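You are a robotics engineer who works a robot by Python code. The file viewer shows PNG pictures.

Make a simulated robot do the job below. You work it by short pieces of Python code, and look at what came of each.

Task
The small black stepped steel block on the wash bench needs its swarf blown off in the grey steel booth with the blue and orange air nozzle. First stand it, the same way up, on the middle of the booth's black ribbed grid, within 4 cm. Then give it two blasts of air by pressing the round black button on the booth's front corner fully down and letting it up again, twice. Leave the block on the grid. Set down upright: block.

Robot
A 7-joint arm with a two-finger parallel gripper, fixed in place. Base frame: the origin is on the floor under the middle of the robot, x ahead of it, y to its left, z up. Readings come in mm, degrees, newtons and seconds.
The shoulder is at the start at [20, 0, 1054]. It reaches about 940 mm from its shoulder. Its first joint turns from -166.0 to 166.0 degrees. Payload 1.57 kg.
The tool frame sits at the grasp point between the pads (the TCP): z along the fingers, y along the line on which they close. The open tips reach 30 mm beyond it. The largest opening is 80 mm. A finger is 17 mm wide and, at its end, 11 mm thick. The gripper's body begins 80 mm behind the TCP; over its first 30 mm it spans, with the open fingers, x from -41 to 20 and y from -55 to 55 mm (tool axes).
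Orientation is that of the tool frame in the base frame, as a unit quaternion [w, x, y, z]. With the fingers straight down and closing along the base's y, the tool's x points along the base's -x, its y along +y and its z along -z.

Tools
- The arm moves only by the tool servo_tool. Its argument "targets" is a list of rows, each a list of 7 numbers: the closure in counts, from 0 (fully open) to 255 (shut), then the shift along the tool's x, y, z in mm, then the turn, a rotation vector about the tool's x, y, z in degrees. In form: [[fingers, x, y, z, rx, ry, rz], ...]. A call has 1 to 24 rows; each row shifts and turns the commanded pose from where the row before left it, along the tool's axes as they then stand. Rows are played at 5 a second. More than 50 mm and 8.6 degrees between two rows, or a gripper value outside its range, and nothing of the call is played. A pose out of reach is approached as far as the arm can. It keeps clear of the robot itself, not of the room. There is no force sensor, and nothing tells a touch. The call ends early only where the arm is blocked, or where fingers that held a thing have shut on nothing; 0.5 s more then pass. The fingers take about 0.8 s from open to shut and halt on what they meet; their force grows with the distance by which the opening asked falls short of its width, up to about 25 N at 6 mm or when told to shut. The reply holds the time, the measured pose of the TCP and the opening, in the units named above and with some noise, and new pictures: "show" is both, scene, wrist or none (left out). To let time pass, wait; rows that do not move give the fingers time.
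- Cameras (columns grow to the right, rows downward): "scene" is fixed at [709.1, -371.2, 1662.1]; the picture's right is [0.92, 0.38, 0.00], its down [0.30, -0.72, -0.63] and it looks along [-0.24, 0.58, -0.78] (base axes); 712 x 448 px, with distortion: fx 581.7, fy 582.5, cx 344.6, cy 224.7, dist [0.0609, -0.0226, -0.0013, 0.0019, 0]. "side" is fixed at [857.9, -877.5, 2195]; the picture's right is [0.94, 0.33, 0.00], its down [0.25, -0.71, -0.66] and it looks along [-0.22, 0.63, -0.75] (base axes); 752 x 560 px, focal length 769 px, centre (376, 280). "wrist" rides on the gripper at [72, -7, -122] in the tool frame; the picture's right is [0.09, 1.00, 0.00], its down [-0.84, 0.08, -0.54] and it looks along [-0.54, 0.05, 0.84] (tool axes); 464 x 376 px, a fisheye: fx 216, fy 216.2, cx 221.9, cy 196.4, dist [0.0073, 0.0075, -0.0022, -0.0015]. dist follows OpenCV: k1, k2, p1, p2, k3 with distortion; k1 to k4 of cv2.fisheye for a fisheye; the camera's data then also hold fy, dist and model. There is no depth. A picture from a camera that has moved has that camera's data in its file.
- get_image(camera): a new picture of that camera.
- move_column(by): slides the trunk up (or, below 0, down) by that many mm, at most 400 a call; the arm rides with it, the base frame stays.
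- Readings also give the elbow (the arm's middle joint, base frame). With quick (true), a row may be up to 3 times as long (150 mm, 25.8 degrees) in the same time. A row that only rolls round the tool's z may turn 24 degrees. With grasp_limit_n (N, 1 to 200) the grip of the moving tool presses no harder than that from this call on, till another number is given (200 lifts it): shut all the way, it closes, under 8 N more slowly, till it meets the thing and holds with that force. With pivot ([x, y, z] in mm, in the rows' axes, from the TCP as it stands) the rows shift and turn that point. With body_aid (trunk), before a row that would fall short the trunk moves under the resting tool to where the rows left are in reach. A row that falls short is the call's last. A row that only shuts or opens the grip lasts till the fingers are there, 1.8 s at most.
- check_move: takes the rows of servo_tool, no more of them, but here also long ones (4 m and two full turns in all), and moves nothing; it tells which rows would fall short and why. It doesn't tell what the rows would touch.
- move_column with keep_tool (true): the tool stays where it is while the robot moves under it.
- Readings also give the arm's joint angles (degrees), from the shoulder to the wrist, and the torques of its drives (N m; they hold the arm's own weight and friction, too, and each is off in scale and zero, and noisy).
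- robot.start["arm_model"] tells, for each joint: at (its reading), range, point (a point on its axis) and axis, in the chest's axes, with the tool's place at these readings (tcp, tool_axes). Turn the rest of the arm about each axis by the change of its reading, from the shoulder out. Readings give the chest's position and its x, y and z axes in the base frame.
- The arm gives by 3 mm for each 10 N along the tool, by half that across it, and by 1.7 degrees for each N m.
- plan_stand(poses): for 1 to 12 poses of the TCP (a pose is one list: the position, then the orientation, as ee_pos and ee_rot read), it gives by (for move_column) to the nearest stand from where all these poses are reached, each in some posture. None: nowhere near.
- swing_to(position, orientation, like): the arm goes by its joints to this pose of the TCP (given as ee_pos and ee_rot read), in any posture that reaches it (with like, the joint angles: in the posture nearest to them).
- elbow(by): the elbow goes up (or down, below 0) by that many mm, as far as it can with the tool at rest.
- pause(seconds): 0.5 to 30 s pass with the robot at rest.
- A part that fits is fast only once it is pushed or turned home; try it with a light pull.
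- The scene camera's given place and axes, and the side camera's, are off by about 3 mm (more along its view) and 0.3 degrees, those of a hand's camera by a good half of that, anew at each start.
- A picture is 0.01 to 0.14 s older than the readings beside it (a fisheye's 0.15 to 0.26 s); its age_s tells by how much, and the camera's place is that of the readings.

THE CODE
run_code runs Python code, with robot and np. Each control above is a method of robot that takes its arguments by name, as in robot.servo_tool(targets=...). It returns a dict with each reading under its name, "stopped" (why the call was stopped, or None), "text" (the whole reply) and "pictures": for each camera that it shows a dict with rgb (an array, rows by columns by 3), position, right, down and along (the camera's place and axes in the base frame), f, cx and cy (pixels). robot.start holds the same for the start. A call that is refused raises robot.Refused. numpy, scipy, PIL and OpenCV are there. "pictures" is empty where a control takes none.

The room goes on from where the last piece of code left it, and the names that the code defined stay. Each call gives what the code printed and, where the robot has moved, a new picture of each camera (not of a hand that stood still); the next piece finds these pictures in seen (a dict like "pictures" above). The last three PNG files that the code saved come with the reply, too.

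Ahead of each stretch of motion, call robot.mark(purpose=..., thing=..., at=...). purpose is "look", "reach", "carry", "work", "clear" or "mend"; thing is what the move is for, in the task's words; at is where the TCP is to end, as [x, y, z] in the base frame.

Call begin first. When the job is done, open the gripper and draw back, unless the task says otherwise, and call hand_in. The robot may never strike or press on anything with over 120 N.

Request:
begin()

```text
The code runs in /workdir/runs/start0.
time_s: 0.0
ee_pos: [412.6, 5.8, 1211.3]
ee_rot: [0.0, 0.0, 1.0, 0.0]
gripper_width: 79.8
joint angles: [4.0, 0.7, 4.9, 91.3, -0.1, 88.0, 0.8]
joint torques: [0.53, -8.91, -0.87, -7.24, -0.06, 0.01, 0.09]
elbow: [61.6, 0.6, 1415.7]
trunk travel left (down, up): [-69.0, 46.0]
chest position: [-0.5, 0.1, 1054.0]
chest axes: [[1.0, 0.0004, 0.0], [-0.0004, 1.0, 0.0], [0.0, 0.0, 1.0]]
at 0 s; pictures: scene, wrist, side
```

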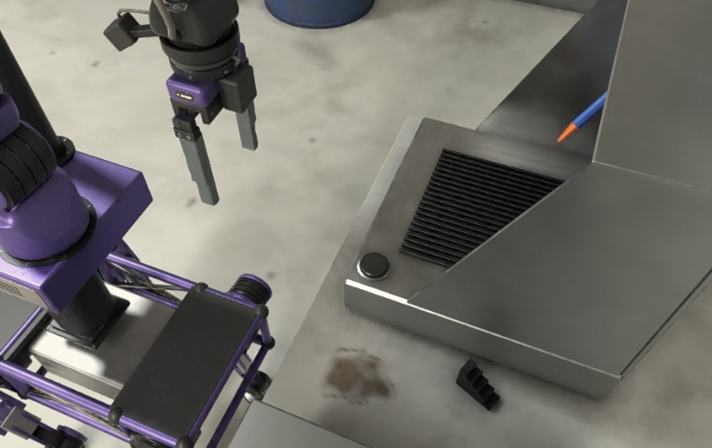

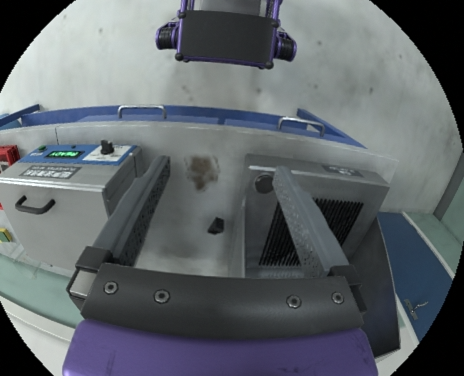

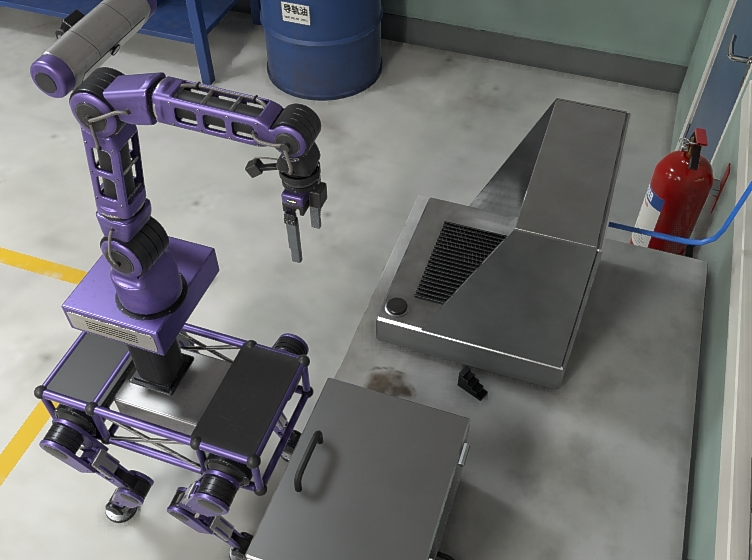

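```python
import cv2, json
from PIL import Image
print({k:(v if k not in('pictures',) else None) for k,v in robot.start.items()})
P=robot.start['pictures']
for k,v in P.items():
    print(k,{a:b for a,b in v.items() if a!='rgb'})
def crop(p,box,s,name):
    im=Image.fromarray(p['rgb'] if isinstance(p,dict) else p).crop(box)
    im=im.resize((im.width*s,im.height*s),Image.BICUBIC); im.save(name)
crop(P['scene'],(430,340,530,430),10,'a.png')
crop(P['side'],(430,345,520,420),11,'b.png')
crop(P['wrist'],(170,140,400,300),5,'c.png')
```

```text
{'stopped': None, 'text': 'time_s: 0.0\nee_pos: [412.6, 5.8, 1211.3]\nee_rot: [0.0, 0.0, 1.0, 0.0]\ngripper_width: 79.8\njoint angles: [4.0, 0.7, 4.9, 91.3, -0.1, 88.0, 0.8]\njoint torques: [0.53, -8.91, -0.87, -7.24, -0.06, 0.01, 0.09]\nelbow: [61.6, 0.6, 1415.7]\ntrunk travel left (down, up): [-69.0, 46.0]\nchest position: [-0.5, 0.1, 1054.0]\nchest axes: [[1.0, 0.0004, 0.0], [-0.0004, 1.0, 0.0], [0.0, 0.0, 1.0]]', 'time_s': 0.0, 'ee_pos': [412.6, 5.8, 1211.3], 'ee_rot': [0.0, 0.0, 1.0, 0.0], 'gripper_width': 79.8, 'joint angles': [4.0, 0.7, 4.9, 91.3, -0.1, 88.0, 0.8], 'joint torques': [0.53, -8.91, -0.87, -7.24, -0.06, 0.01, 0.09], 'elbow': [61.6, 0.6, 1415.7], 'trunk travel left (down, up)': [-69.0, 46.0], 'chest position': [-0.5, 0.1, 1054.0], 'chest axes': [[1.0, 0.0004, 0.0], [-0.0004, 1.0, 0.0], [0.0, 0.0, 1.0]], 'pictures': None, 'arm_model': {'at': [4.02, 0.74, 4.88, 91.3, -0.07, 87.96, 0.84], 'range': [[-164.0, 164.0], [-84.0, 118.0], [-147.0, 147.0], [2.0, 147.0], [-164.0, 164.0], [-115.0, 115.0], [-172.0, 172.0]], 'point': [[20.0, 0.0, -150.0], [20.0, 0.0, 0.0], [21.4, -0.1, 108.0], [60.7, 0.2, 359.5], [173.9, 1.9, 391.5], [411.7, 5.5, 383.0], [411.7, 5.5, 313.0]], 'axis': [[0.0, 0.0, -1.0], [0.0701, 0.9975, 0.0], [0.013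, -0.0009, 0.9999], [-0.015, 0.9999, 0.0011], [0.9993, 0.015, -0.0356], [-0.0151, 0.9999, -0.0001], [0.0001, -0.0001, -1.0]], 'slides': [False, False, False, False, False, False, False], 'tcp': [411.7, 5.4, 158.0], 'tool_axes': [[-1.0, -0.0005, -0.0001], [-0.0005, 1.0, -0.0001], [0.0001, -0.0001, -1.0]]}}
scene {'position': array([ 709.1, -371.2, 1662.1]), 'right': array([0.9249, 0.3801, 0.    ]), 'down': array([ 0.2966, -0.7217, -0.6254]), 'along': array([-0.2377,  0.5784, -0.7803]), 'f': 581.7, 'cx': 344.6, 'cy': 224.7, 'fy': 582.5, 'dist': array([ 0.0609, -0.0226, -0.0013,  0.0019,  0.    ]), 'model': 'radial', 'age_s': 0.103}
wrist {'position': array([ 339.5,   -2.5, 1334.1]), 'right': array([-9.490e-02,  9.955e-01,  4.000e-04]), 'down': array([0.8373, 0.0795, 0.5409]), 'along': array([ 0.5384,  0.0517, -0.841 ]), 'f': 216.0, 'cx': 221.9, 'cy': 196.4, 'fy': 216.2, 'dist': array([ 0.0073,  0.0075, -0.0022, -0.0015]), 'model': 'fisheye', 'age_s': 0.215}
side {'position': array([ 857.9, -877.5, 2195. ]), 'right': array([0.9444, 0.3288, 0.    ]), 'down': array([ 0.2461, -0.7068, -0.6632]), 'along': array([-0.2181,  0.6264, -0.7484]), 'f': 769.3, 'cx': 376.0, 'cy': 280.0, 'age_s': 0.117}
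at 0 s; pictures: a.png, b.png, c.png
```

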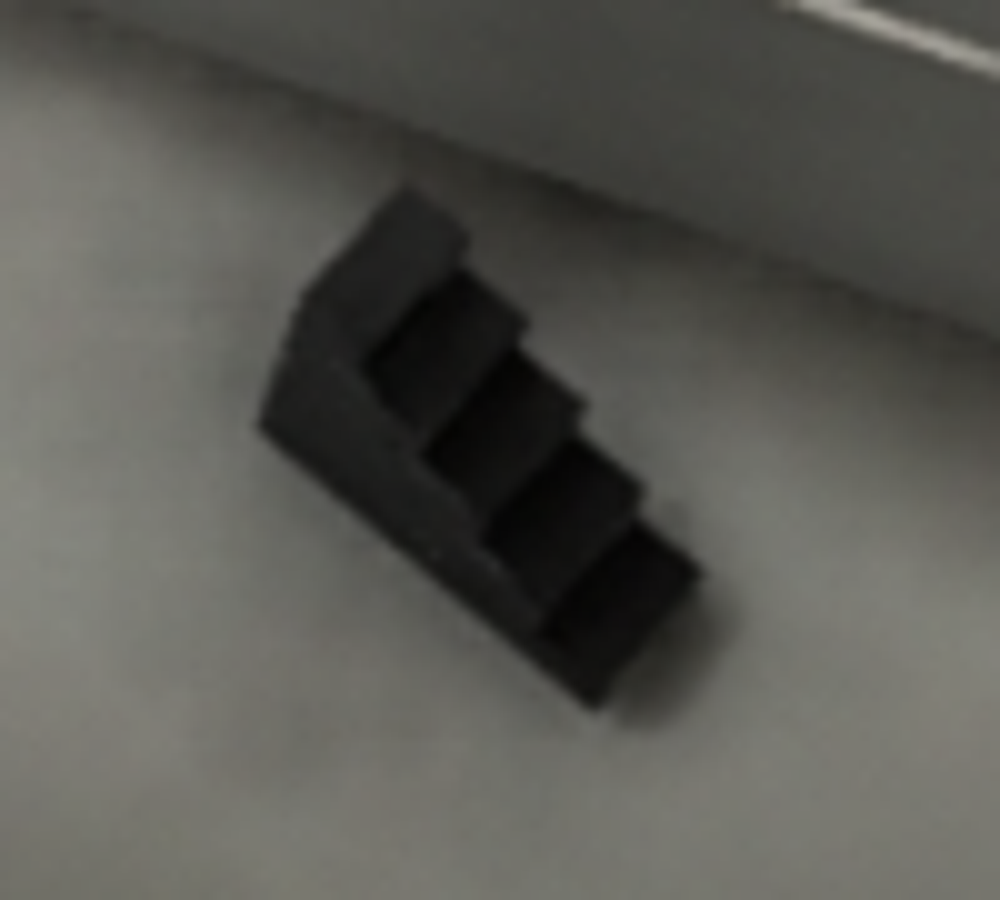

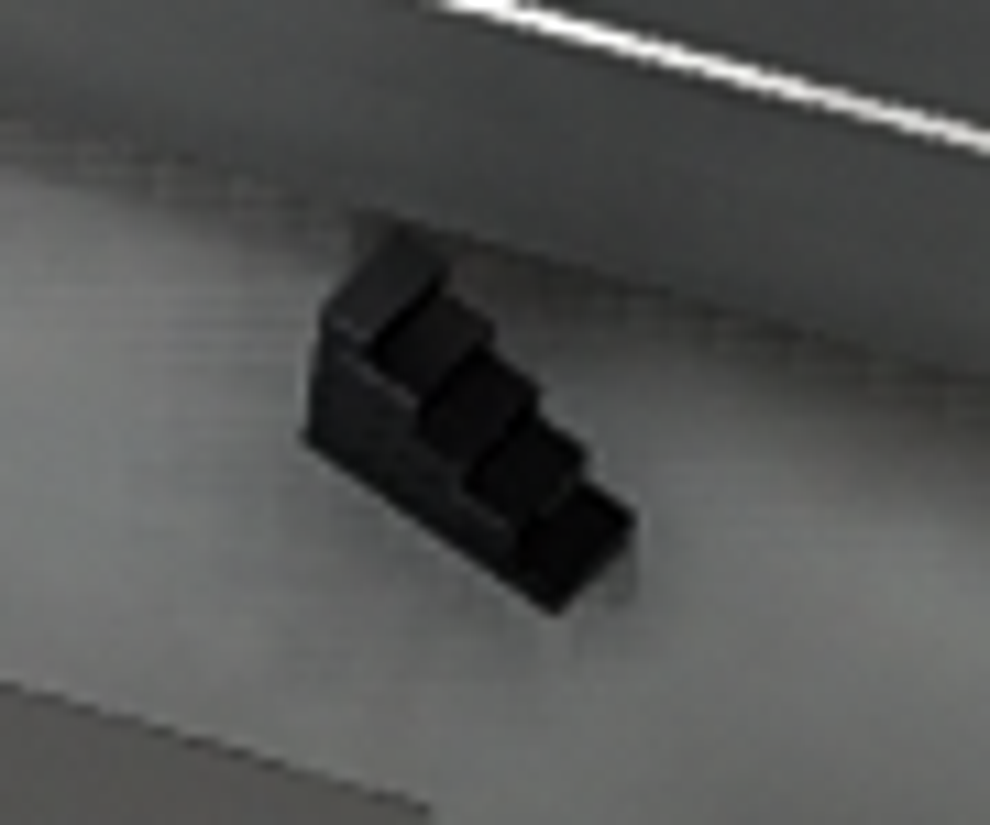

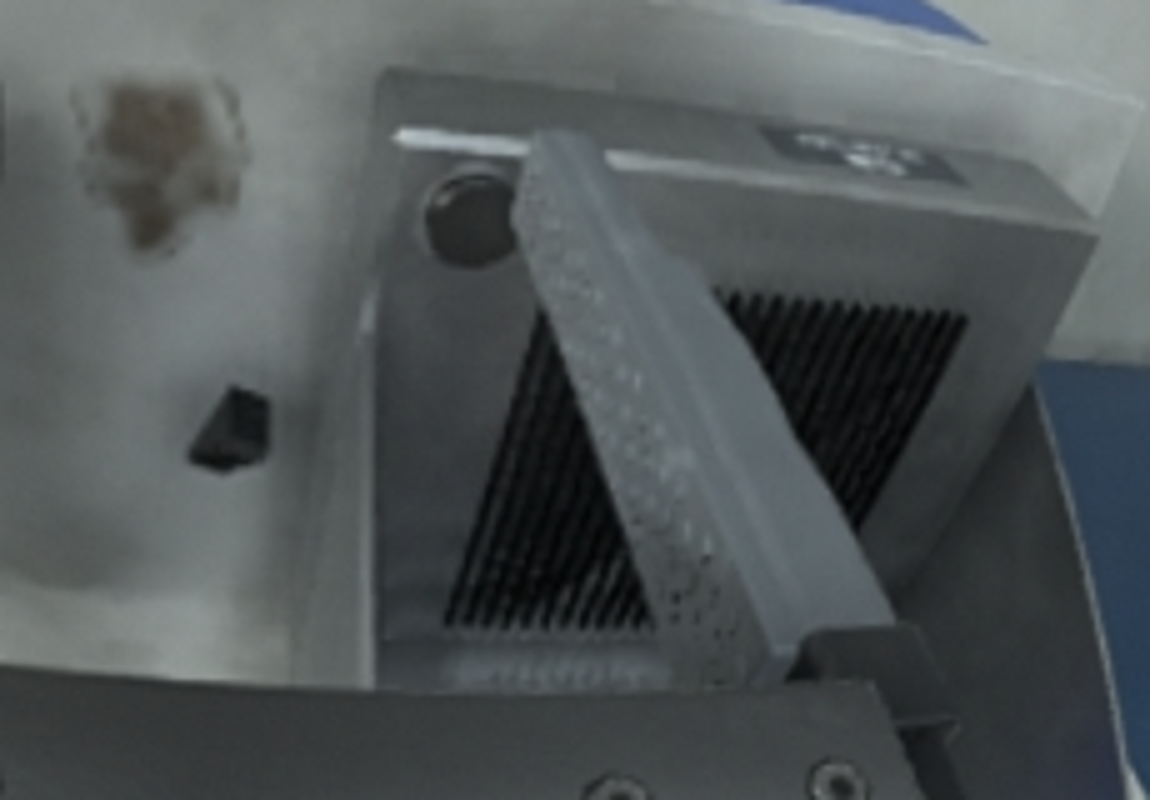

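```python
def ray(p,u,v):
    K=np.array([[p['f'],0,p['cx']],[0,p.get('fy',p['f']),p['cy']],[0,0,1.]])
    pt=np.array([[[u,v]]],float)
    if p.get('model')=='fisheye':
        n=cv2.fisheye.undistortPoints(pt,K,np.array(p['dist']))[0,0]
    elif 'dist' in p:
        n=cv2.undistortPoints(pt,K,np.array(p['dist']))[0,0]
    else: n=np.array([(u-p['cx'])/p['f'],(v-p['cy'])/p['f']])
    d=np.array(p['right'])*n[0]+np.array(p['down'])*n[1]+np.array(p['along'])
    return np.array(p['position'],float),d/np.linalg.norm(d)
def proj(p,X):
    X=np.atleast_2d(np.array(X,float))-p['position']
    C=np.stack([X@p['right'],X@p['down'],X@p['along']],1)
    K=np.array([[p['f'],0,p['cx']],[0,p.get('fy',p['f']),p['cy']],[0,0,1.]])
    if p.get('model')=='fisheye':
        return cv2.fisheye.projectPoints(C[None],np.zeros(3),np.zeros(3),K,np.array(p['dist']))[0][0]
    return cv2.projectPoints(C,np.zeros(3),np.zeros(3),K,np.array(p.get('dist',np.zeros(5))))[0][:,0]
def tri(*obs):
    A=np.zeros((3,3));b=np.zeros(3);rs=[]
    for p,u,v in obs:
        o,d=ray(p,u,v);M=np.eye(3)-np.outer(d,d);A+=M;b+=M@o;rs.append((o,M))
    X=np.linalg.solve(A,b)
    return X.round(1),[round(np.linalg.norm(M@(X-o)),1) for o,M in rs]
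def onz(p,u,v,z):
    o,d=ray(p,u,v);return (o+d*(z-o[2])/d[2]).round(1)
crop(P['scene'],(330,90,630,330),4,'a.png')
crop(P['side'],(360,80,660,400),4,'b.png')
crop(P['scene'],(335,235,435,320),10,'c.png')
```

```text
at 0 s; pictures: a.png, b.png, c.png
```

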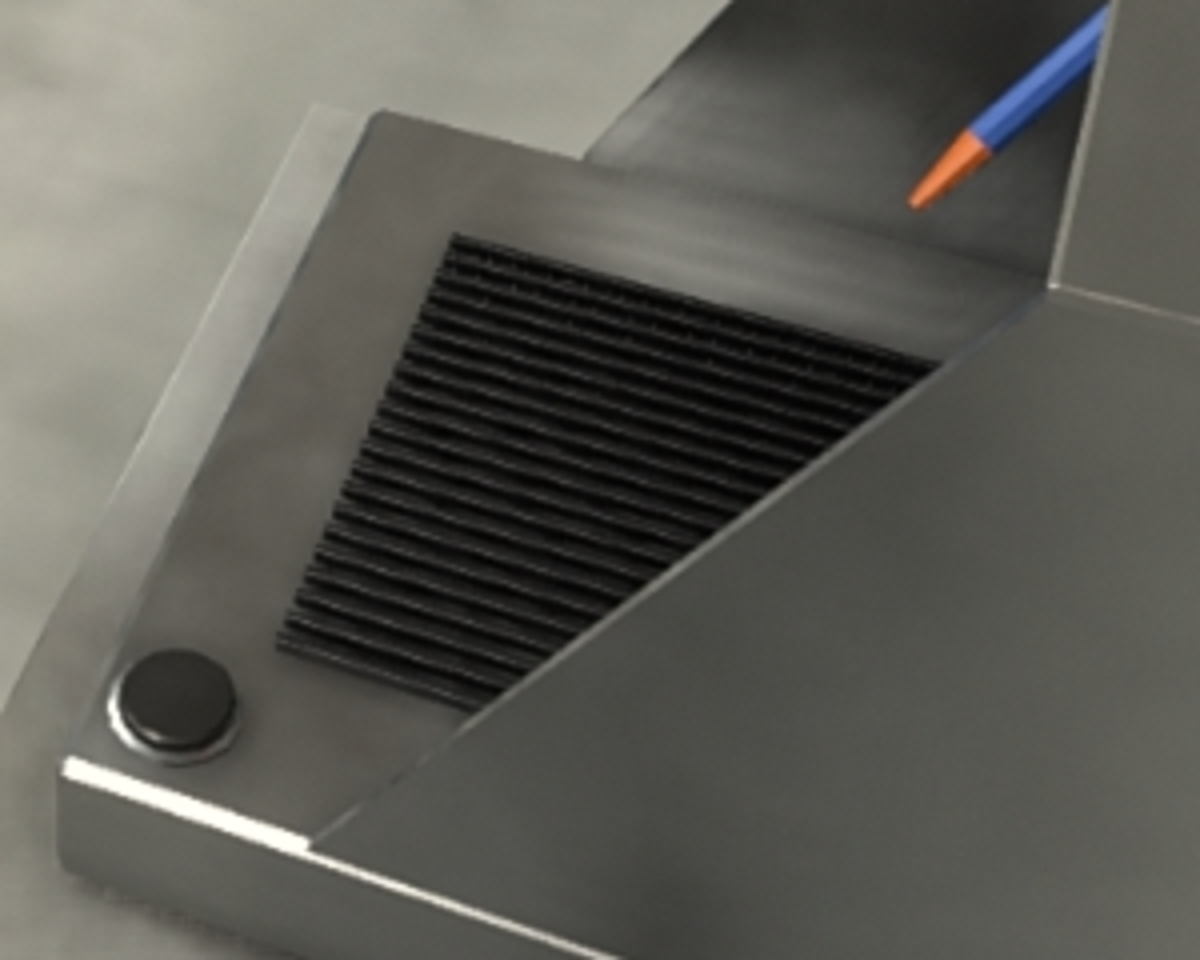

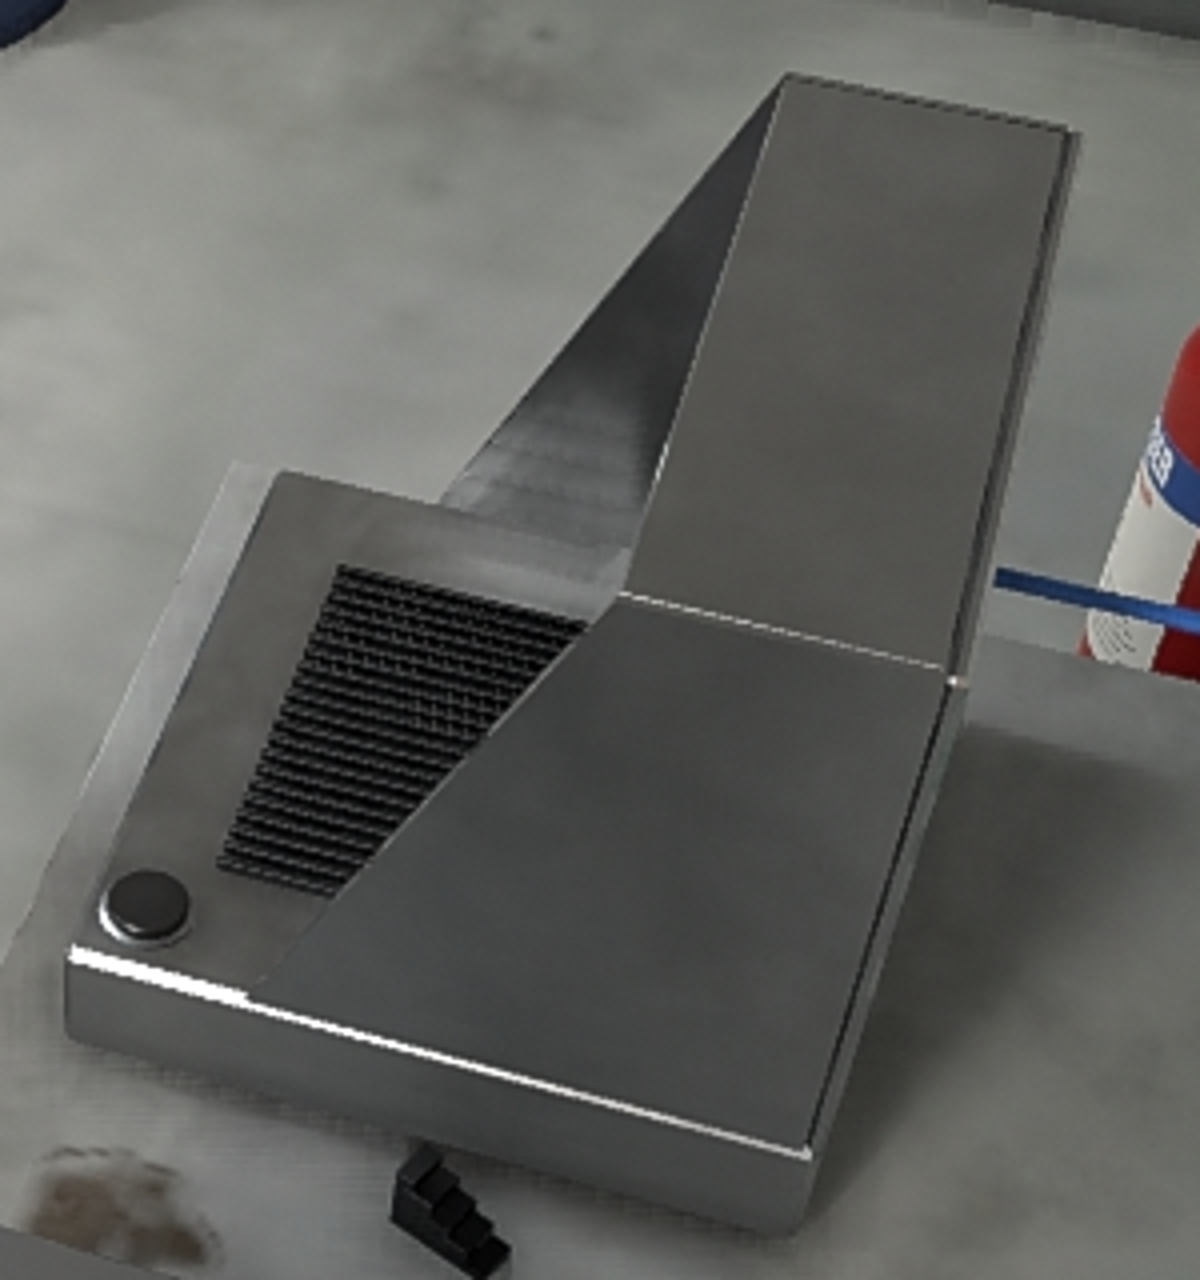

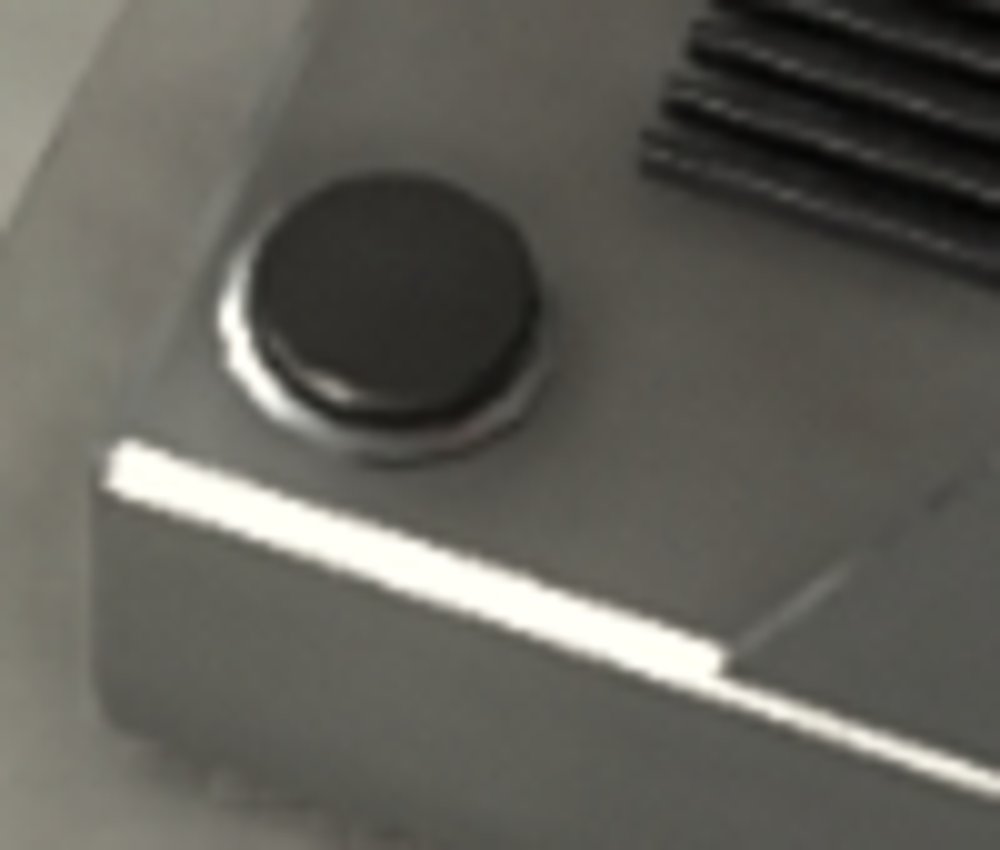

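```python
S,D,W=P['scene'],P['side'],P['wrist']
def s4(a,b):return (S,330+a/4-.5,90+b/4-.5)
def d4(a,b):return (D,360+a/4-.5,80+b/4-.5)
def w5(a,b):return (W,170+a/5-.5,140+b/5-.5)
print('button',tri((S,335+39.5-.5,235+28.7-.5),d4(148,901),w5(473,222)))
print('button SD',tri((S,335+39.5-.5,235+28.7-.5),d4(148,901)))
print('grid FL',tri(s4(455,234),d4(340,566),w5(968,316)))
print('grid FR',tri(s4(277,645),d4(218,864)))
print('base top FR',tri(s4(63,764),d4(70,950),w5(394,134)))
print('base top FL',tri(s4(378,110),d4(278,470),w5(1098,232)))
print('base bot FR',tri(s4(60,868),d4(66,1036),w5(380,70)))
print('wall R foot',tri(s4(310,845),d4(247,994),w5(366,325)))
print('wall L foot',tri(s4(585,160),d4(440,503),w5(1035,382)))
print('roof FR',tri(s4(1053,288),d4(622,594)))
print('bench corner',tri(s4(315,103),d4(233,462),w5(1143,100)))
def sb(a,b):return (S,430+a/10-.5,340+b/10-.5)
def db(a,b):return (D,430+a/11-.5,345+b/11-.5)
print('blk top back near',tri(sb(303,297),db(325,312)))
print('blk bot back near',tri(sb(257,425),db(303,438)), tri(sb(257,425),db(303,438),w5(230,385)))
print('blk bot front near',tri(sb(596,714),db(556,617)))
print('blk low far',tri(sb(703,572),db(638,517)))
```

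```text
button (array([556.3, 112.8, 940.5]), [np.float64(2.3), np.float64(6.2), np.float64(6.0)])
button SD (array([ 573.2,   64.9, 1010.5]), [np.float64(0.0), np.float64(0.0)])
grid FL (array([582.6, 399.8, 932.9]), [np.float64(1.1), np.float64(5.0), np.float64(4.1)])
grid FR (array([ 600. ,   91.9, 1019.2]), [np.float64(1.1), np.float64(1.1)])
base top FR (array([524.9,  74.7, 930.1]), [np.float64(3.0), np.float64(7.2), np.float64(6.8)])
base top FL (array([524. , 472.7, 928.3]), [np.float64(1.8), np.float64(5.1), np.float64(3.4)])
base bot FR (array([523.9,  74.4, 856.6]), [np.float64(3.7), np.float64(6.2), np.float64(4.9)])
wall R foot (array([621.6,  77.1, 929.6]), [np.float64(2.9), np.float64(7.6), np.float64(6.7)])
wall L foot (array([623.5, 477. , 929. ]), [np.float64(3.2), np.float64(4.2), np.float64(1.0)])
roof FR (array([ 774.7,   82.9, 1269.3]), [np.float64(3.4), np.float64(3.4)])
bench corner (array([469.5, 568. , 837.8]), [np.float64(0.8), np.float64(4.6), np.float64(3.8)])
blk top back near (array([724.2,   3.6, 927.1]), [np.float64(1.8), np.float64(1.8)])
blk bot back near (array([723.9,   1.8, 889.1]), [np.float64(1.6), np.float64(1.6)]) (array([720.9,  19.3, 854.1]), [np.float64(2.7), np.float64(6.1), np.float64(5.7)])
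blk bot front near (array([777. , -18. , 884.9]), [np.float64(1.8), np.float64(1.8)])
blk low far (array([785.9,   6.9, 886. ]), [np.float64(2.0), np.float64(2.0)])
at 0 s; pictures: none, as the robot has not moved
```

```python
print('button',tri((S,335+39.5-.5,235+28.7-.5),w5(473,222)))
print('grid FL',tri(s4(455,234),w5(968,316)))
print('base top FR',tri(s4(63,764),w5(394,134)))
print('base top FL',tri(s4(378,110),w5(1098,232)))
print('base bot FR',tri(s4(60,868),w5(380,70)))
print('wall R foot',tri(s4(310,845),w5(366,325)))
print('wall L foot',tri(s4(585,160),w5(1035,382)))
print('bench corner',tri(s4(315,103),w5(1143,100)))
print('blk bot back near',tri(sb(257,425),w5(230,385)))
for z in (930,935):
    print('grid',onz(*s4(455,234),z),onz(*s4(277,645),z),onz(*w5(445,626),z),onz(*w5(968,316),z))
for z in (850,855):
    print('blk',onz(*sb(257,425),z),onz(*sb(596,714),z),onz(*sb(703,572),z+8),onz(*sb(303,297),z+40),onz(*sb(410,183),z+40),onz(*sb(470,235),z+40))
crop(W,(0,0,464,376),3,'a.png')
crop(S,(90,0,300,220),5,'b.png')
crop(D,(220,90,360,280),6,'c.png')
```

```text
button (array([556.5, 111.9, 935.3]), [np.float64(3.0), np.float64(3.0)])
grid FL (array([583.1, 398.8, 930.5]), [np.float64(1.6), np.float64(1.6)])
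base top FR (array([524.7,  73.6, 923.5]), [np.float64(3.3), np.float64(3.3)])
base top FL (array([524.8, 472. , 925.6]), [np.float64(0.9), np.float64(0.9)])
base bot FR (array([524.2,  74. , 848.5]), [np.float64(2.0), np.float64(2.0)])
wall R foot (array([622.2,  75.6, 923.4]), [np.float64(3.0), np.float64(3.0)])
wall L foot (array([623.8, 475.6, 927.4]), [np.float64(1.2), np.float64(1.2)])
bench corner (array([469.8, 566.3, 836.3]), [np.float64(1.6), np.float64(1.6)])
blk bot back near (array([722. ,  17.8, 848.4]), [np.float64(2.7), np.float64(2.7)])
grid [582.9 401.7 930. ] [583.7 155.5 930. ] [826.1 152.4 930. ] [582.5 397.  930. ]
grid [583.7 396.4 935. ] [584.6 151.9 935. ] [820.  150.5 935. ] [579.5 392.  935. ]
blk [723.2  19.7 850. ] [778.5  -3.4 850. ] [787.1  19.  858. ] [723.5  21.3 890. ] [733.  44. 890.] [742.8  39.5 890. ]
blk [723.1  17.3 855. ] [778.1  -5.7 855. ] [786.6  16.5 863. ] [723.4  18.7 895. ] [732.8  41.3 895. ] [742.6  36.9 895. ]
at 0 s; pictures: a.png, b.png, c.png
```

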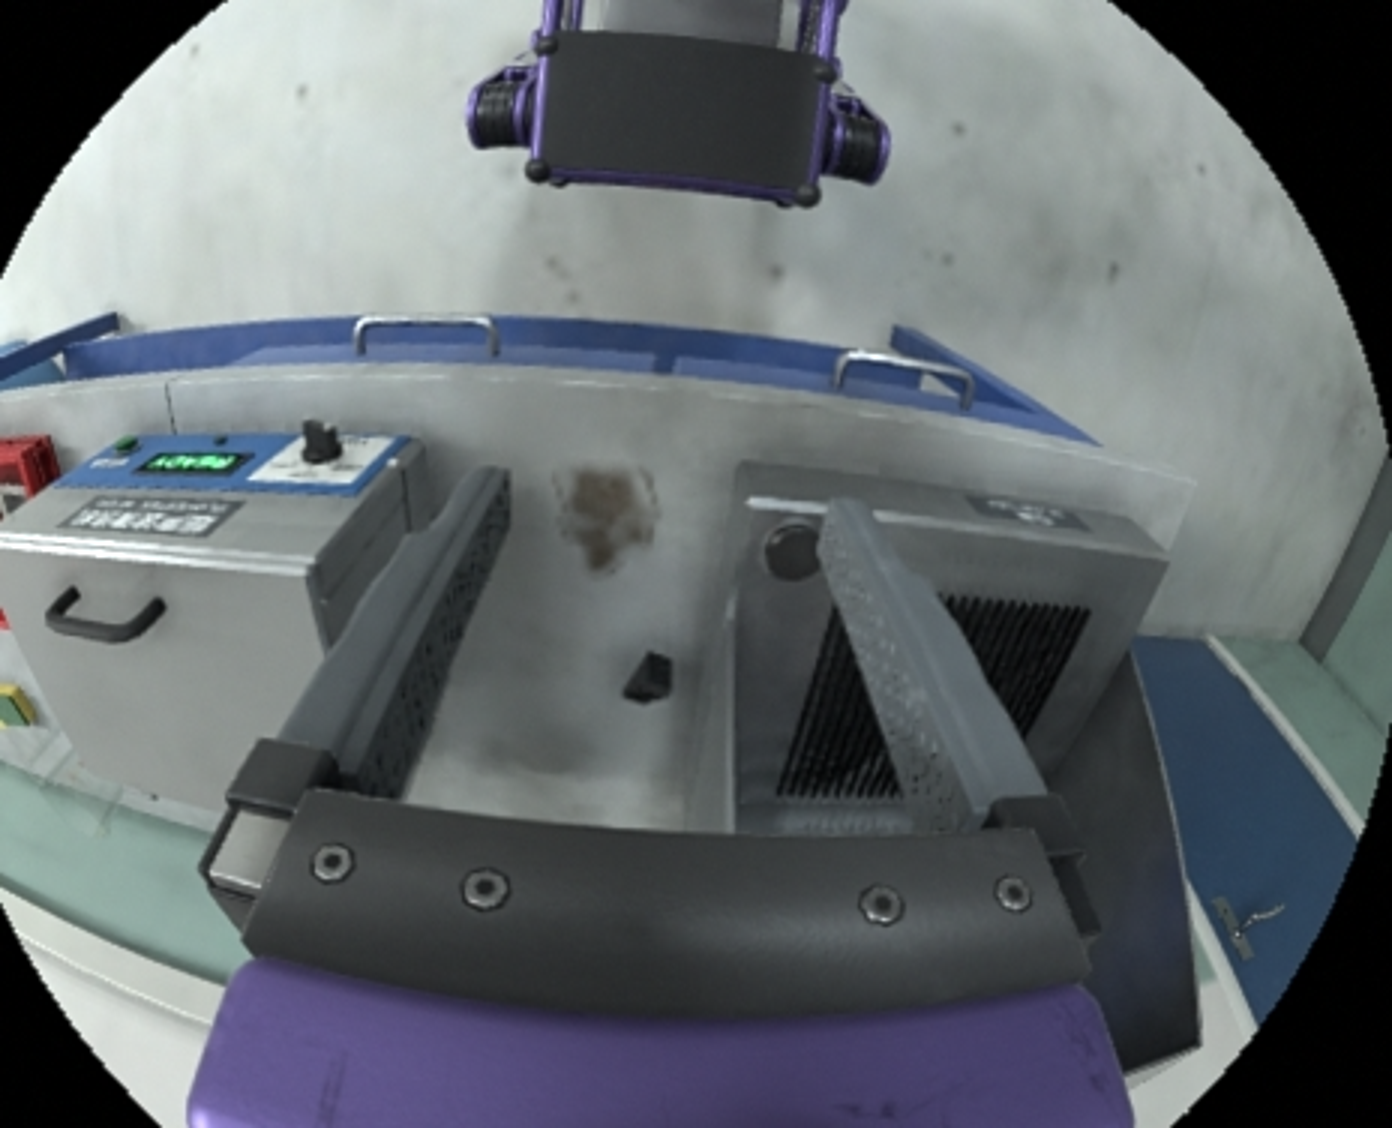

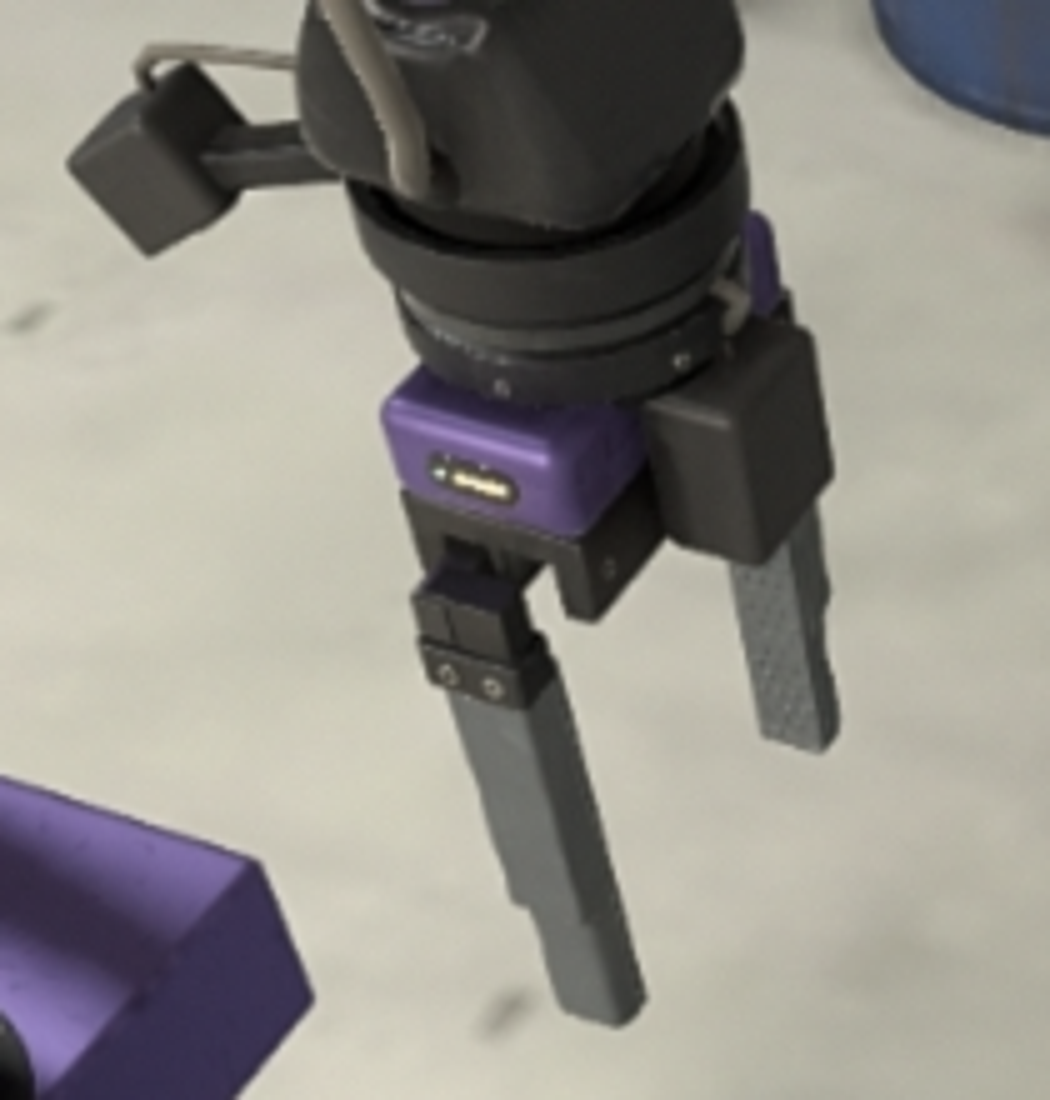

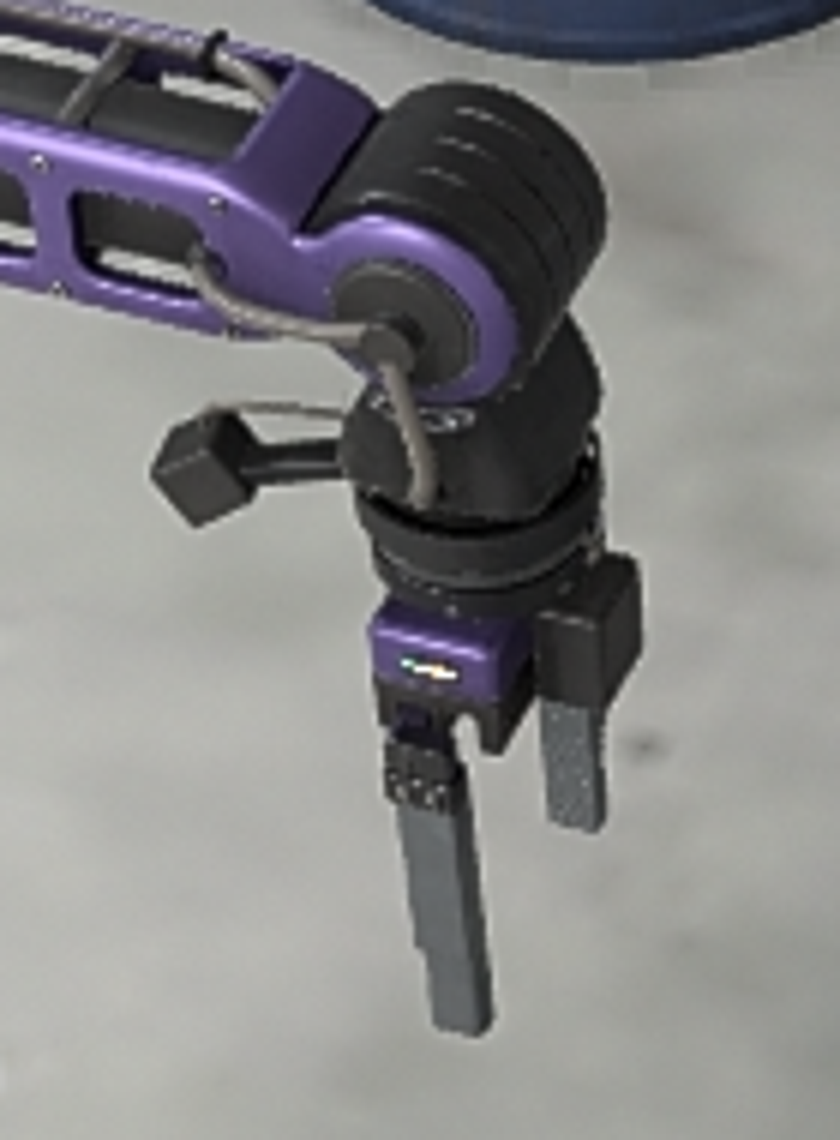

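```python
from scipy.spatial.transform import Rotation as Ro
def onp(p,u,v,ax,val):
    o,d=ray(p,u,v);return (o+d*(val-o[ax])/d[ax]).round(1)
T0=np.array([411.7,5.5,1212.])
def w3(a,b):return (W,a/3-.5,b/3-.5)
for nm,a,b in [('dark L',305,790),('dark R',1032,828),('dark L2',243,940),('dark R2',1090,975),('purple L',250,962),('purple R',1085,988),('purple L2',188,1120),('purple R2',1133,1120)]:
    print(nm,[ (onp(*w3(a,b),0,T0[0]-xx)-T0).round(1) for xx in (17,20)])
def s5(a,b):return (S,90+a/5-.5,b/5-.5)
def d6(a,b):return (D,220+a/6-.5,90+b/6-.5)
print('tip R',tri(s5(620,1028),d6(478,1037))[0]-T0, onp(*s5(620,1028),2,1182)-T0, onp(*d6(478,1037),2,1182)-T0)
print('tip L',tri(s5(820,755),d6(594,833))[0]-T0, onp(*s5(820,755),2,1182)-T0, onp(*d6(594,833),2,1182)-T0)
print('purple corner',tri(s5(548,460),d6(492,660))[0]-T0)
print('cam corner',tri(s5(68,163),d6(150,468))[0]-T0,tri(s5(148,255),d6(195,527))[0]-T0,tri(s5(190,62),d6(228,408))[0]-T0)
print('box corner',tri(s5(757,565),d6(598,710))[0]-T0,tri(s5(735,422),d6(597,620))[0]-T0)
print('nozzle',[onp(*s4(914,205),1,y) for y in (254,274,294)], onp(*s4(1105,25),1,274))
print('roof FR',onp(*s4(1053,288),1,75),onp(*d4(622,594),1,75),onp(*d4(965,682),1,75),'FL',onp(*d4(785,75),1,475),tri(d4(785,75),w3(1200,1045)))
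print('hose',onp(*d4(997,577),0,880))
print('wall foot',onp(*s4(310,845),1,75),onp(*d4(247,994),1,75))
print('washer corner',tri((S,253,400),w3(310,570)),tri((D,329,378),w3(310,570)))
```

```text
dark L [array([-17. , -42.7,  82.2]), array([-20. , -40.8,  84.3])]
dark R [array([-17. ,  41.2,  81.9]), array([-20. ,  38.5,  84.1])]
dark L2 [array([-17. , -42.1, 101.3]), array([-20. , -40.3, 102.5])]
dark R2 [array([-17. ,  40.8, 102.2]), array([-20. ,  38.1, 103.3])]
purple L [array([-17. , -40.5, 103.3]), array([-20. , -38.8, 104.3])]
purple R [array([-17. ,  39.5, 103.5]), array([-20. ,  36.9, 104.5])]
purple L2 [array([-17. , -41.3, 119.8]), array([-20. , -39.5, 119.9])]
purple R2 [array([-17. ,  40. , 118.9]), array([-20. ,  37.4, 119.1])]
tip R [ 16.6 -58.2 -13. ] [  9.3 -49.8 -30. ] [  6.7 -40.5 -30. ]
tip L [ 12.4  39.1 -21.7] [  9.7  41.6 -30. ] [  6.9  51.5 -30. ]
purple corner [ 23.4 -42.6 125.1]
cam corner [-91.8 -14.5 137.7] [-78.4 -17.1 122.7] [-75.9   6.2 148.9]
box corner [36.6 -5.2 77.1] [ 37.   -3.5 109.9]
nozzle [array([ 751.5,  254. , 1134.5]), array([ 752.9,  274. , 1117.6]), array([ 754.2,  294. , 1100.7])] [ 784.9  274.  1202. ]
roof FR [ 774.7   75.  1271.8] [ 774.7   75.  1281.5] [ 919.1   75.  1277.4] FL [ 771.5  475.  1275.3] (array([ 772.9,  473.6, 1272.8]), [np.float64(3.2), np.float64(3.2)])
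hose [ 880.  -531.3 1883.3]
wall foot [624.1  75.  929.6] [624.9  75.  944.6]
washer corner (array([ 523.8, -182.8, 1056. ]), [np.float64(1.6), np.float64(1.6)]) (array([ 522.3, -177.9, 1062. ]), [np.float64(4.0), np.float64(4.0)])
at 0 s; pictures: none, as the robot has not moved
```

```python
from scipy.spatial.transform import Slerp
from scipy.interpolate import CubicSpline
def q2R(q):return Ro.from_quat([q[1],q[2],q[3],q[0]]).as_matrix()
def R2q(R):
    q=Ro.from_matrix(R).as_quat();return [q[3],q[0],q[1],q[2]]
def frame(z,y):
    z=np.array(z,float);z/=np.linalg.norm(z);y=np.array(y,float);y-=z*(y@z);y/=np.linalg.norm(y)
    return np.stack([np.cross(y,z),y,z],1)
def cnt(w):return float(np.clip(255*(1-w/80),0,255))
cur={'p':np.array([412.,5.6,1211.8]),'R':q2R([0,0,1,0]),'g':0.}
def path(pts,R1,g1,n,st=None,gwin=(0,1),rwin=(0,1)):
    st=st or cur
    Q=np.array([st['p']]+[np.array(p,float) for p in pts])
    s=np.r_[0,np.cumsum(np.linalg.norm(np.diff(Q,axis=0),axis=1))];s/=s[-1]
    cs=CubicSpline(s,Q,bc_type='natural')
    sl=Slerp([0,1],Ro.from_matrix([st['R'],R1]))
    out=[]
    for i in range(1,n+1):
        t=i/n;e=.3*t+.7*(.5-.5*np.cos(np.pi*t));e=min(e,1)
        out.append((cs(e),sl(np.clip((e-rwin[0])/(rwin[1]-rwin[0]),0,1)).as_matrix(),st['g']+(g1-st['g'])*np.clip((e-gwin[0])/(gwin[1]-gwin[0]),0,1)))
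    return out
def rows(poses,st=None):
    st=st or cur;p,R=st['p'],st['R'];rr=[]
    for p1,R1,g in poses:
        rr.append([int(round(g))]+[float(x) for x in R.T@(p1-p)]+[float(x) for x in Ro.from_matrix(R.T@R1).as_rotvec(degrees=True)]);p,R=p1,R1
    return rr
def play(poses,**kw):
    r=robot.servo_tool(targets=rows(poses),**kw)
    cur['p'],cur['R'],cur['g']=np.array(poses[-1][0]),poses[-1][1],poses[-1][2]
    print(r['text']);print('stopped',r['stopped'],'cmd',cur['p'].round(1),'err',(np.array(r['ee_pos'])-cur['p']).round(1),Ro.from_matrix(q2R(r['ee_rot'])@cur['R'].T).as_rotvec(degrees=True).round(2))
    return r
a=onz(*db(303,438),865);b=onz(*db(556,617),865);print('side yaw',np.degrees(np.arctan2(*(b-a)[[1,0]])),a,b)
yaw=np.radians(-22.5)
Rg=frame([38,5,-222],[-np.sin(yaw),np.cos(yaw),0])
Rb=frame([0,0,-1],[0,1,0])
plan=[(np.array(p,float),R,100) for p,R in [([700,8,1000],Rg),([749,21,882],Rg),([720,14,960],Rg),([595,75,1055],Rg),([700,277,1000],Rg),([700,277,963],Rg),([556,112,1000],Rb),([556,112,955],Rb)]]
print(robot.check_move(targets=rows(plan))['text'])
```

```text
side yaw -22.739417783430003 [722.7  19.2 865. ] [777.1  -3.6 865. ]
would fall short: row 5 (row 5: the arm is stretched; short by 5.0 mm and 0.0 degrees; another posture of the arm reaches the last pose; with body_aid the robot looks for a place from which the rows are in reach)
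at 0 s; pictures: scene, wrist, side
```

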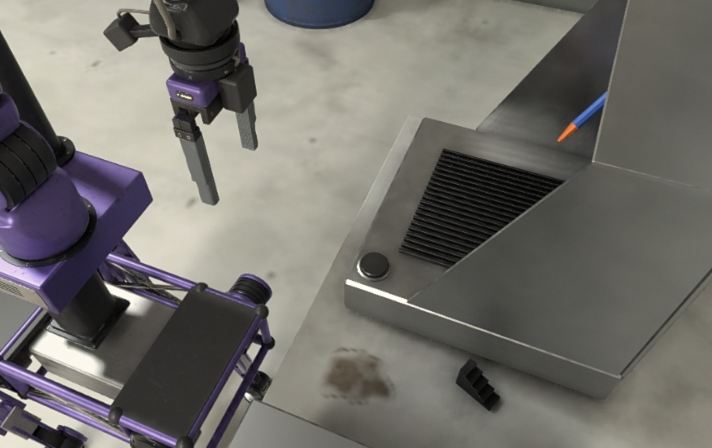

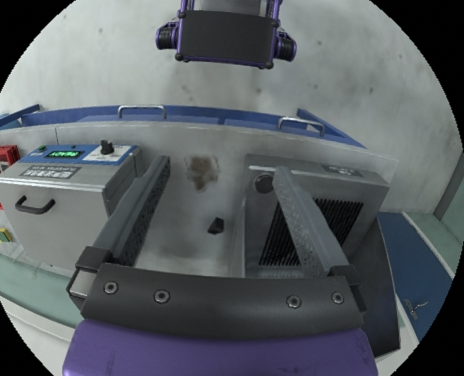

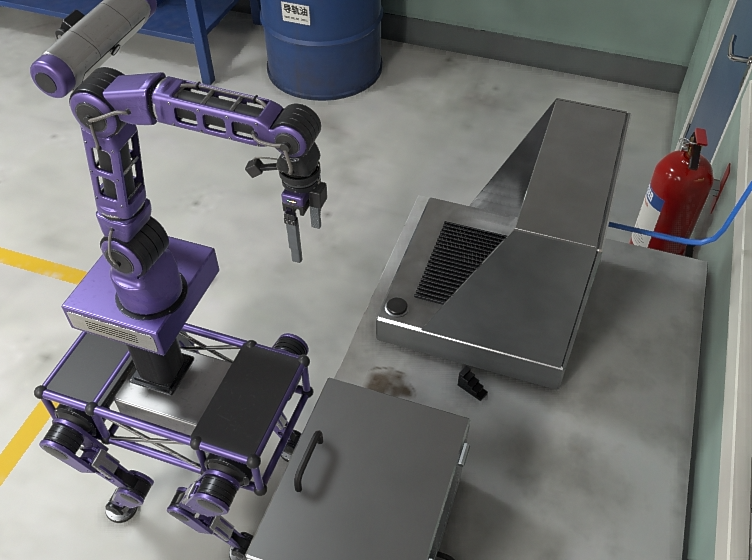

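```python
Rg=frame([47,3,-220],[-np.sin(yaw),np.cos(yaw),0])
plan=[(np.array(p,float),R,100) for p,R in [([715,10,975],Rg),([749,21,882],Rg),([720,14,960],Rg),([595,75,1045],Rg),([690,275,995],Rg),([698,278,963],Rg),([680,277,1030],Rg),([556,112,1000],Rb),([556,112,955],Rb)]]
print(robot.check_move(targets=rows(plan))['text'])
pp=path([[590,0,1115],[715,8,975]],Rg,cnt(50),15)
print(np.round(rows(pp),1))
```

```text
every row is in reach
[[  3.  -10.1  -0.5   4.4  -0.1  -0.3   0.6]
 [  7.  -15.5  -0.6   6.9  -0.1  -0.5   0.9]
 [ 12.  -20.4  -0.5   9.5  -0.2  -0.7   1.2]
 [ 19.  -24.4   0.   12.2  -0.2  -0.8   1.5]
 [ 26.  -27.2   0.8  15.1  -0.2  -0.9   1.7]
 [ 35.  -28.5   1.9  18.2  -0.3  -1.    1.9]
 [ 43.  -28.    3.2  21.4  -0.3  -1.1   2. ]
 [ 52.  -25.8   4.3  24.5  -0.3  -1.1   2. ]
 [ 61.  -22.4   5.2  26.8  -0.3  -1.1   2. ]
 [ 69.  -18.9   5.5  27.5  -0.3  -1.    1.9]
 [ 77.  -15.4   5.5  26.4  -0.2  -0.9   1.7]
 [ 83.  -12.3   5.   23.8  -0.2  -0.8   1.5]
 [ 89.   -9.4   4.3  19.9  -0.2  -0.7   1.2]
 [ 93.   -6.7   3.3  15.2  -0.1  -0.5   0.9]
 [ 96.   -4.2   2.2   9.9  -0.1  -0.3   0.6]]
at 0 s; pictures: scene, wrist, side
```

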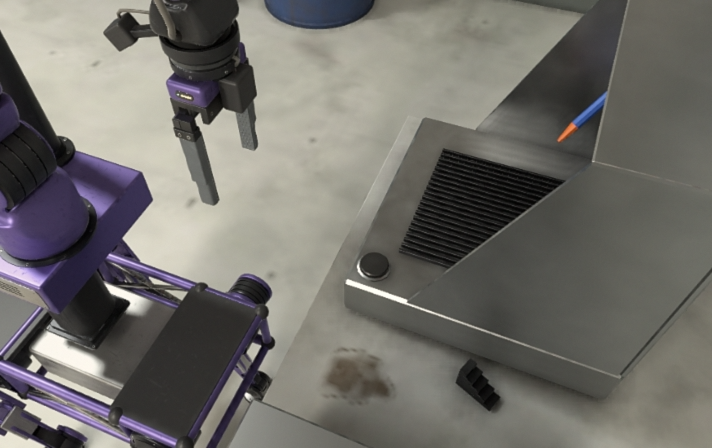

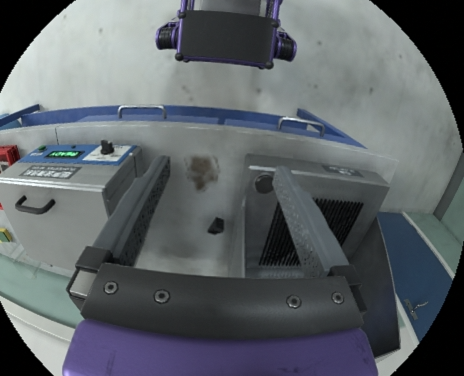

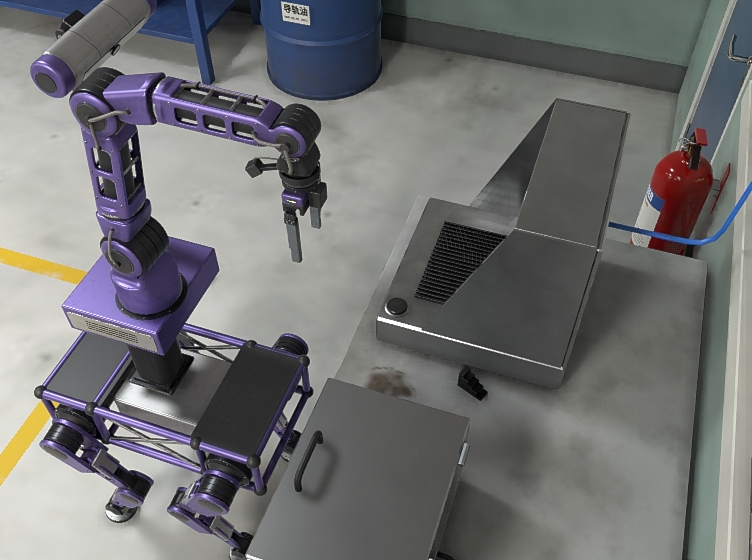

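```python
robot.mark(purpose='reach',thing='small black stepped steel block',at=[730,16,962])
r=play(path([[610,6,1105],[730,16,962]],Rg,cnt(50),16))
W1=robot.get_image(camera='wrist')['pictures']['wrist']
crop(W1,(130,100,330,300),6,'a.png')
```

```text
time_s: 3.9
ee_pos: [729.0, 15.6, 961.5]
ee_rot: [0.102, 0.19, 0.976, 0.025]
gripper_width: 48.8
joint angles: [-0.9, 54.8, 0.5, 49.3, -0.1, 63.9, 23.2]
joint torques: [0.59, -22.78, -0.68, -7.26, -0.06, -0.3, 0.03]
elbow: [333.9, 7.1, 1230.3]
joints allow a turn about the tool's z of: [160.0, -210.0]
trunk travel left (down, up): [-69.0, 46.0]
chest position: [-0.5, 0.1, 1054.0]
chest axes: [[1.0, 0.0, 0.0], [0.0, 1.0, 0.0], [0.0, 0.0, 1.0]]
stopped None cmd [730.  16. 962.] err [-1.  -0.4 -0.5] [-0.18  0.01 -0.06]
at 4 s; pictures: scene, wrist, side, a.png
```

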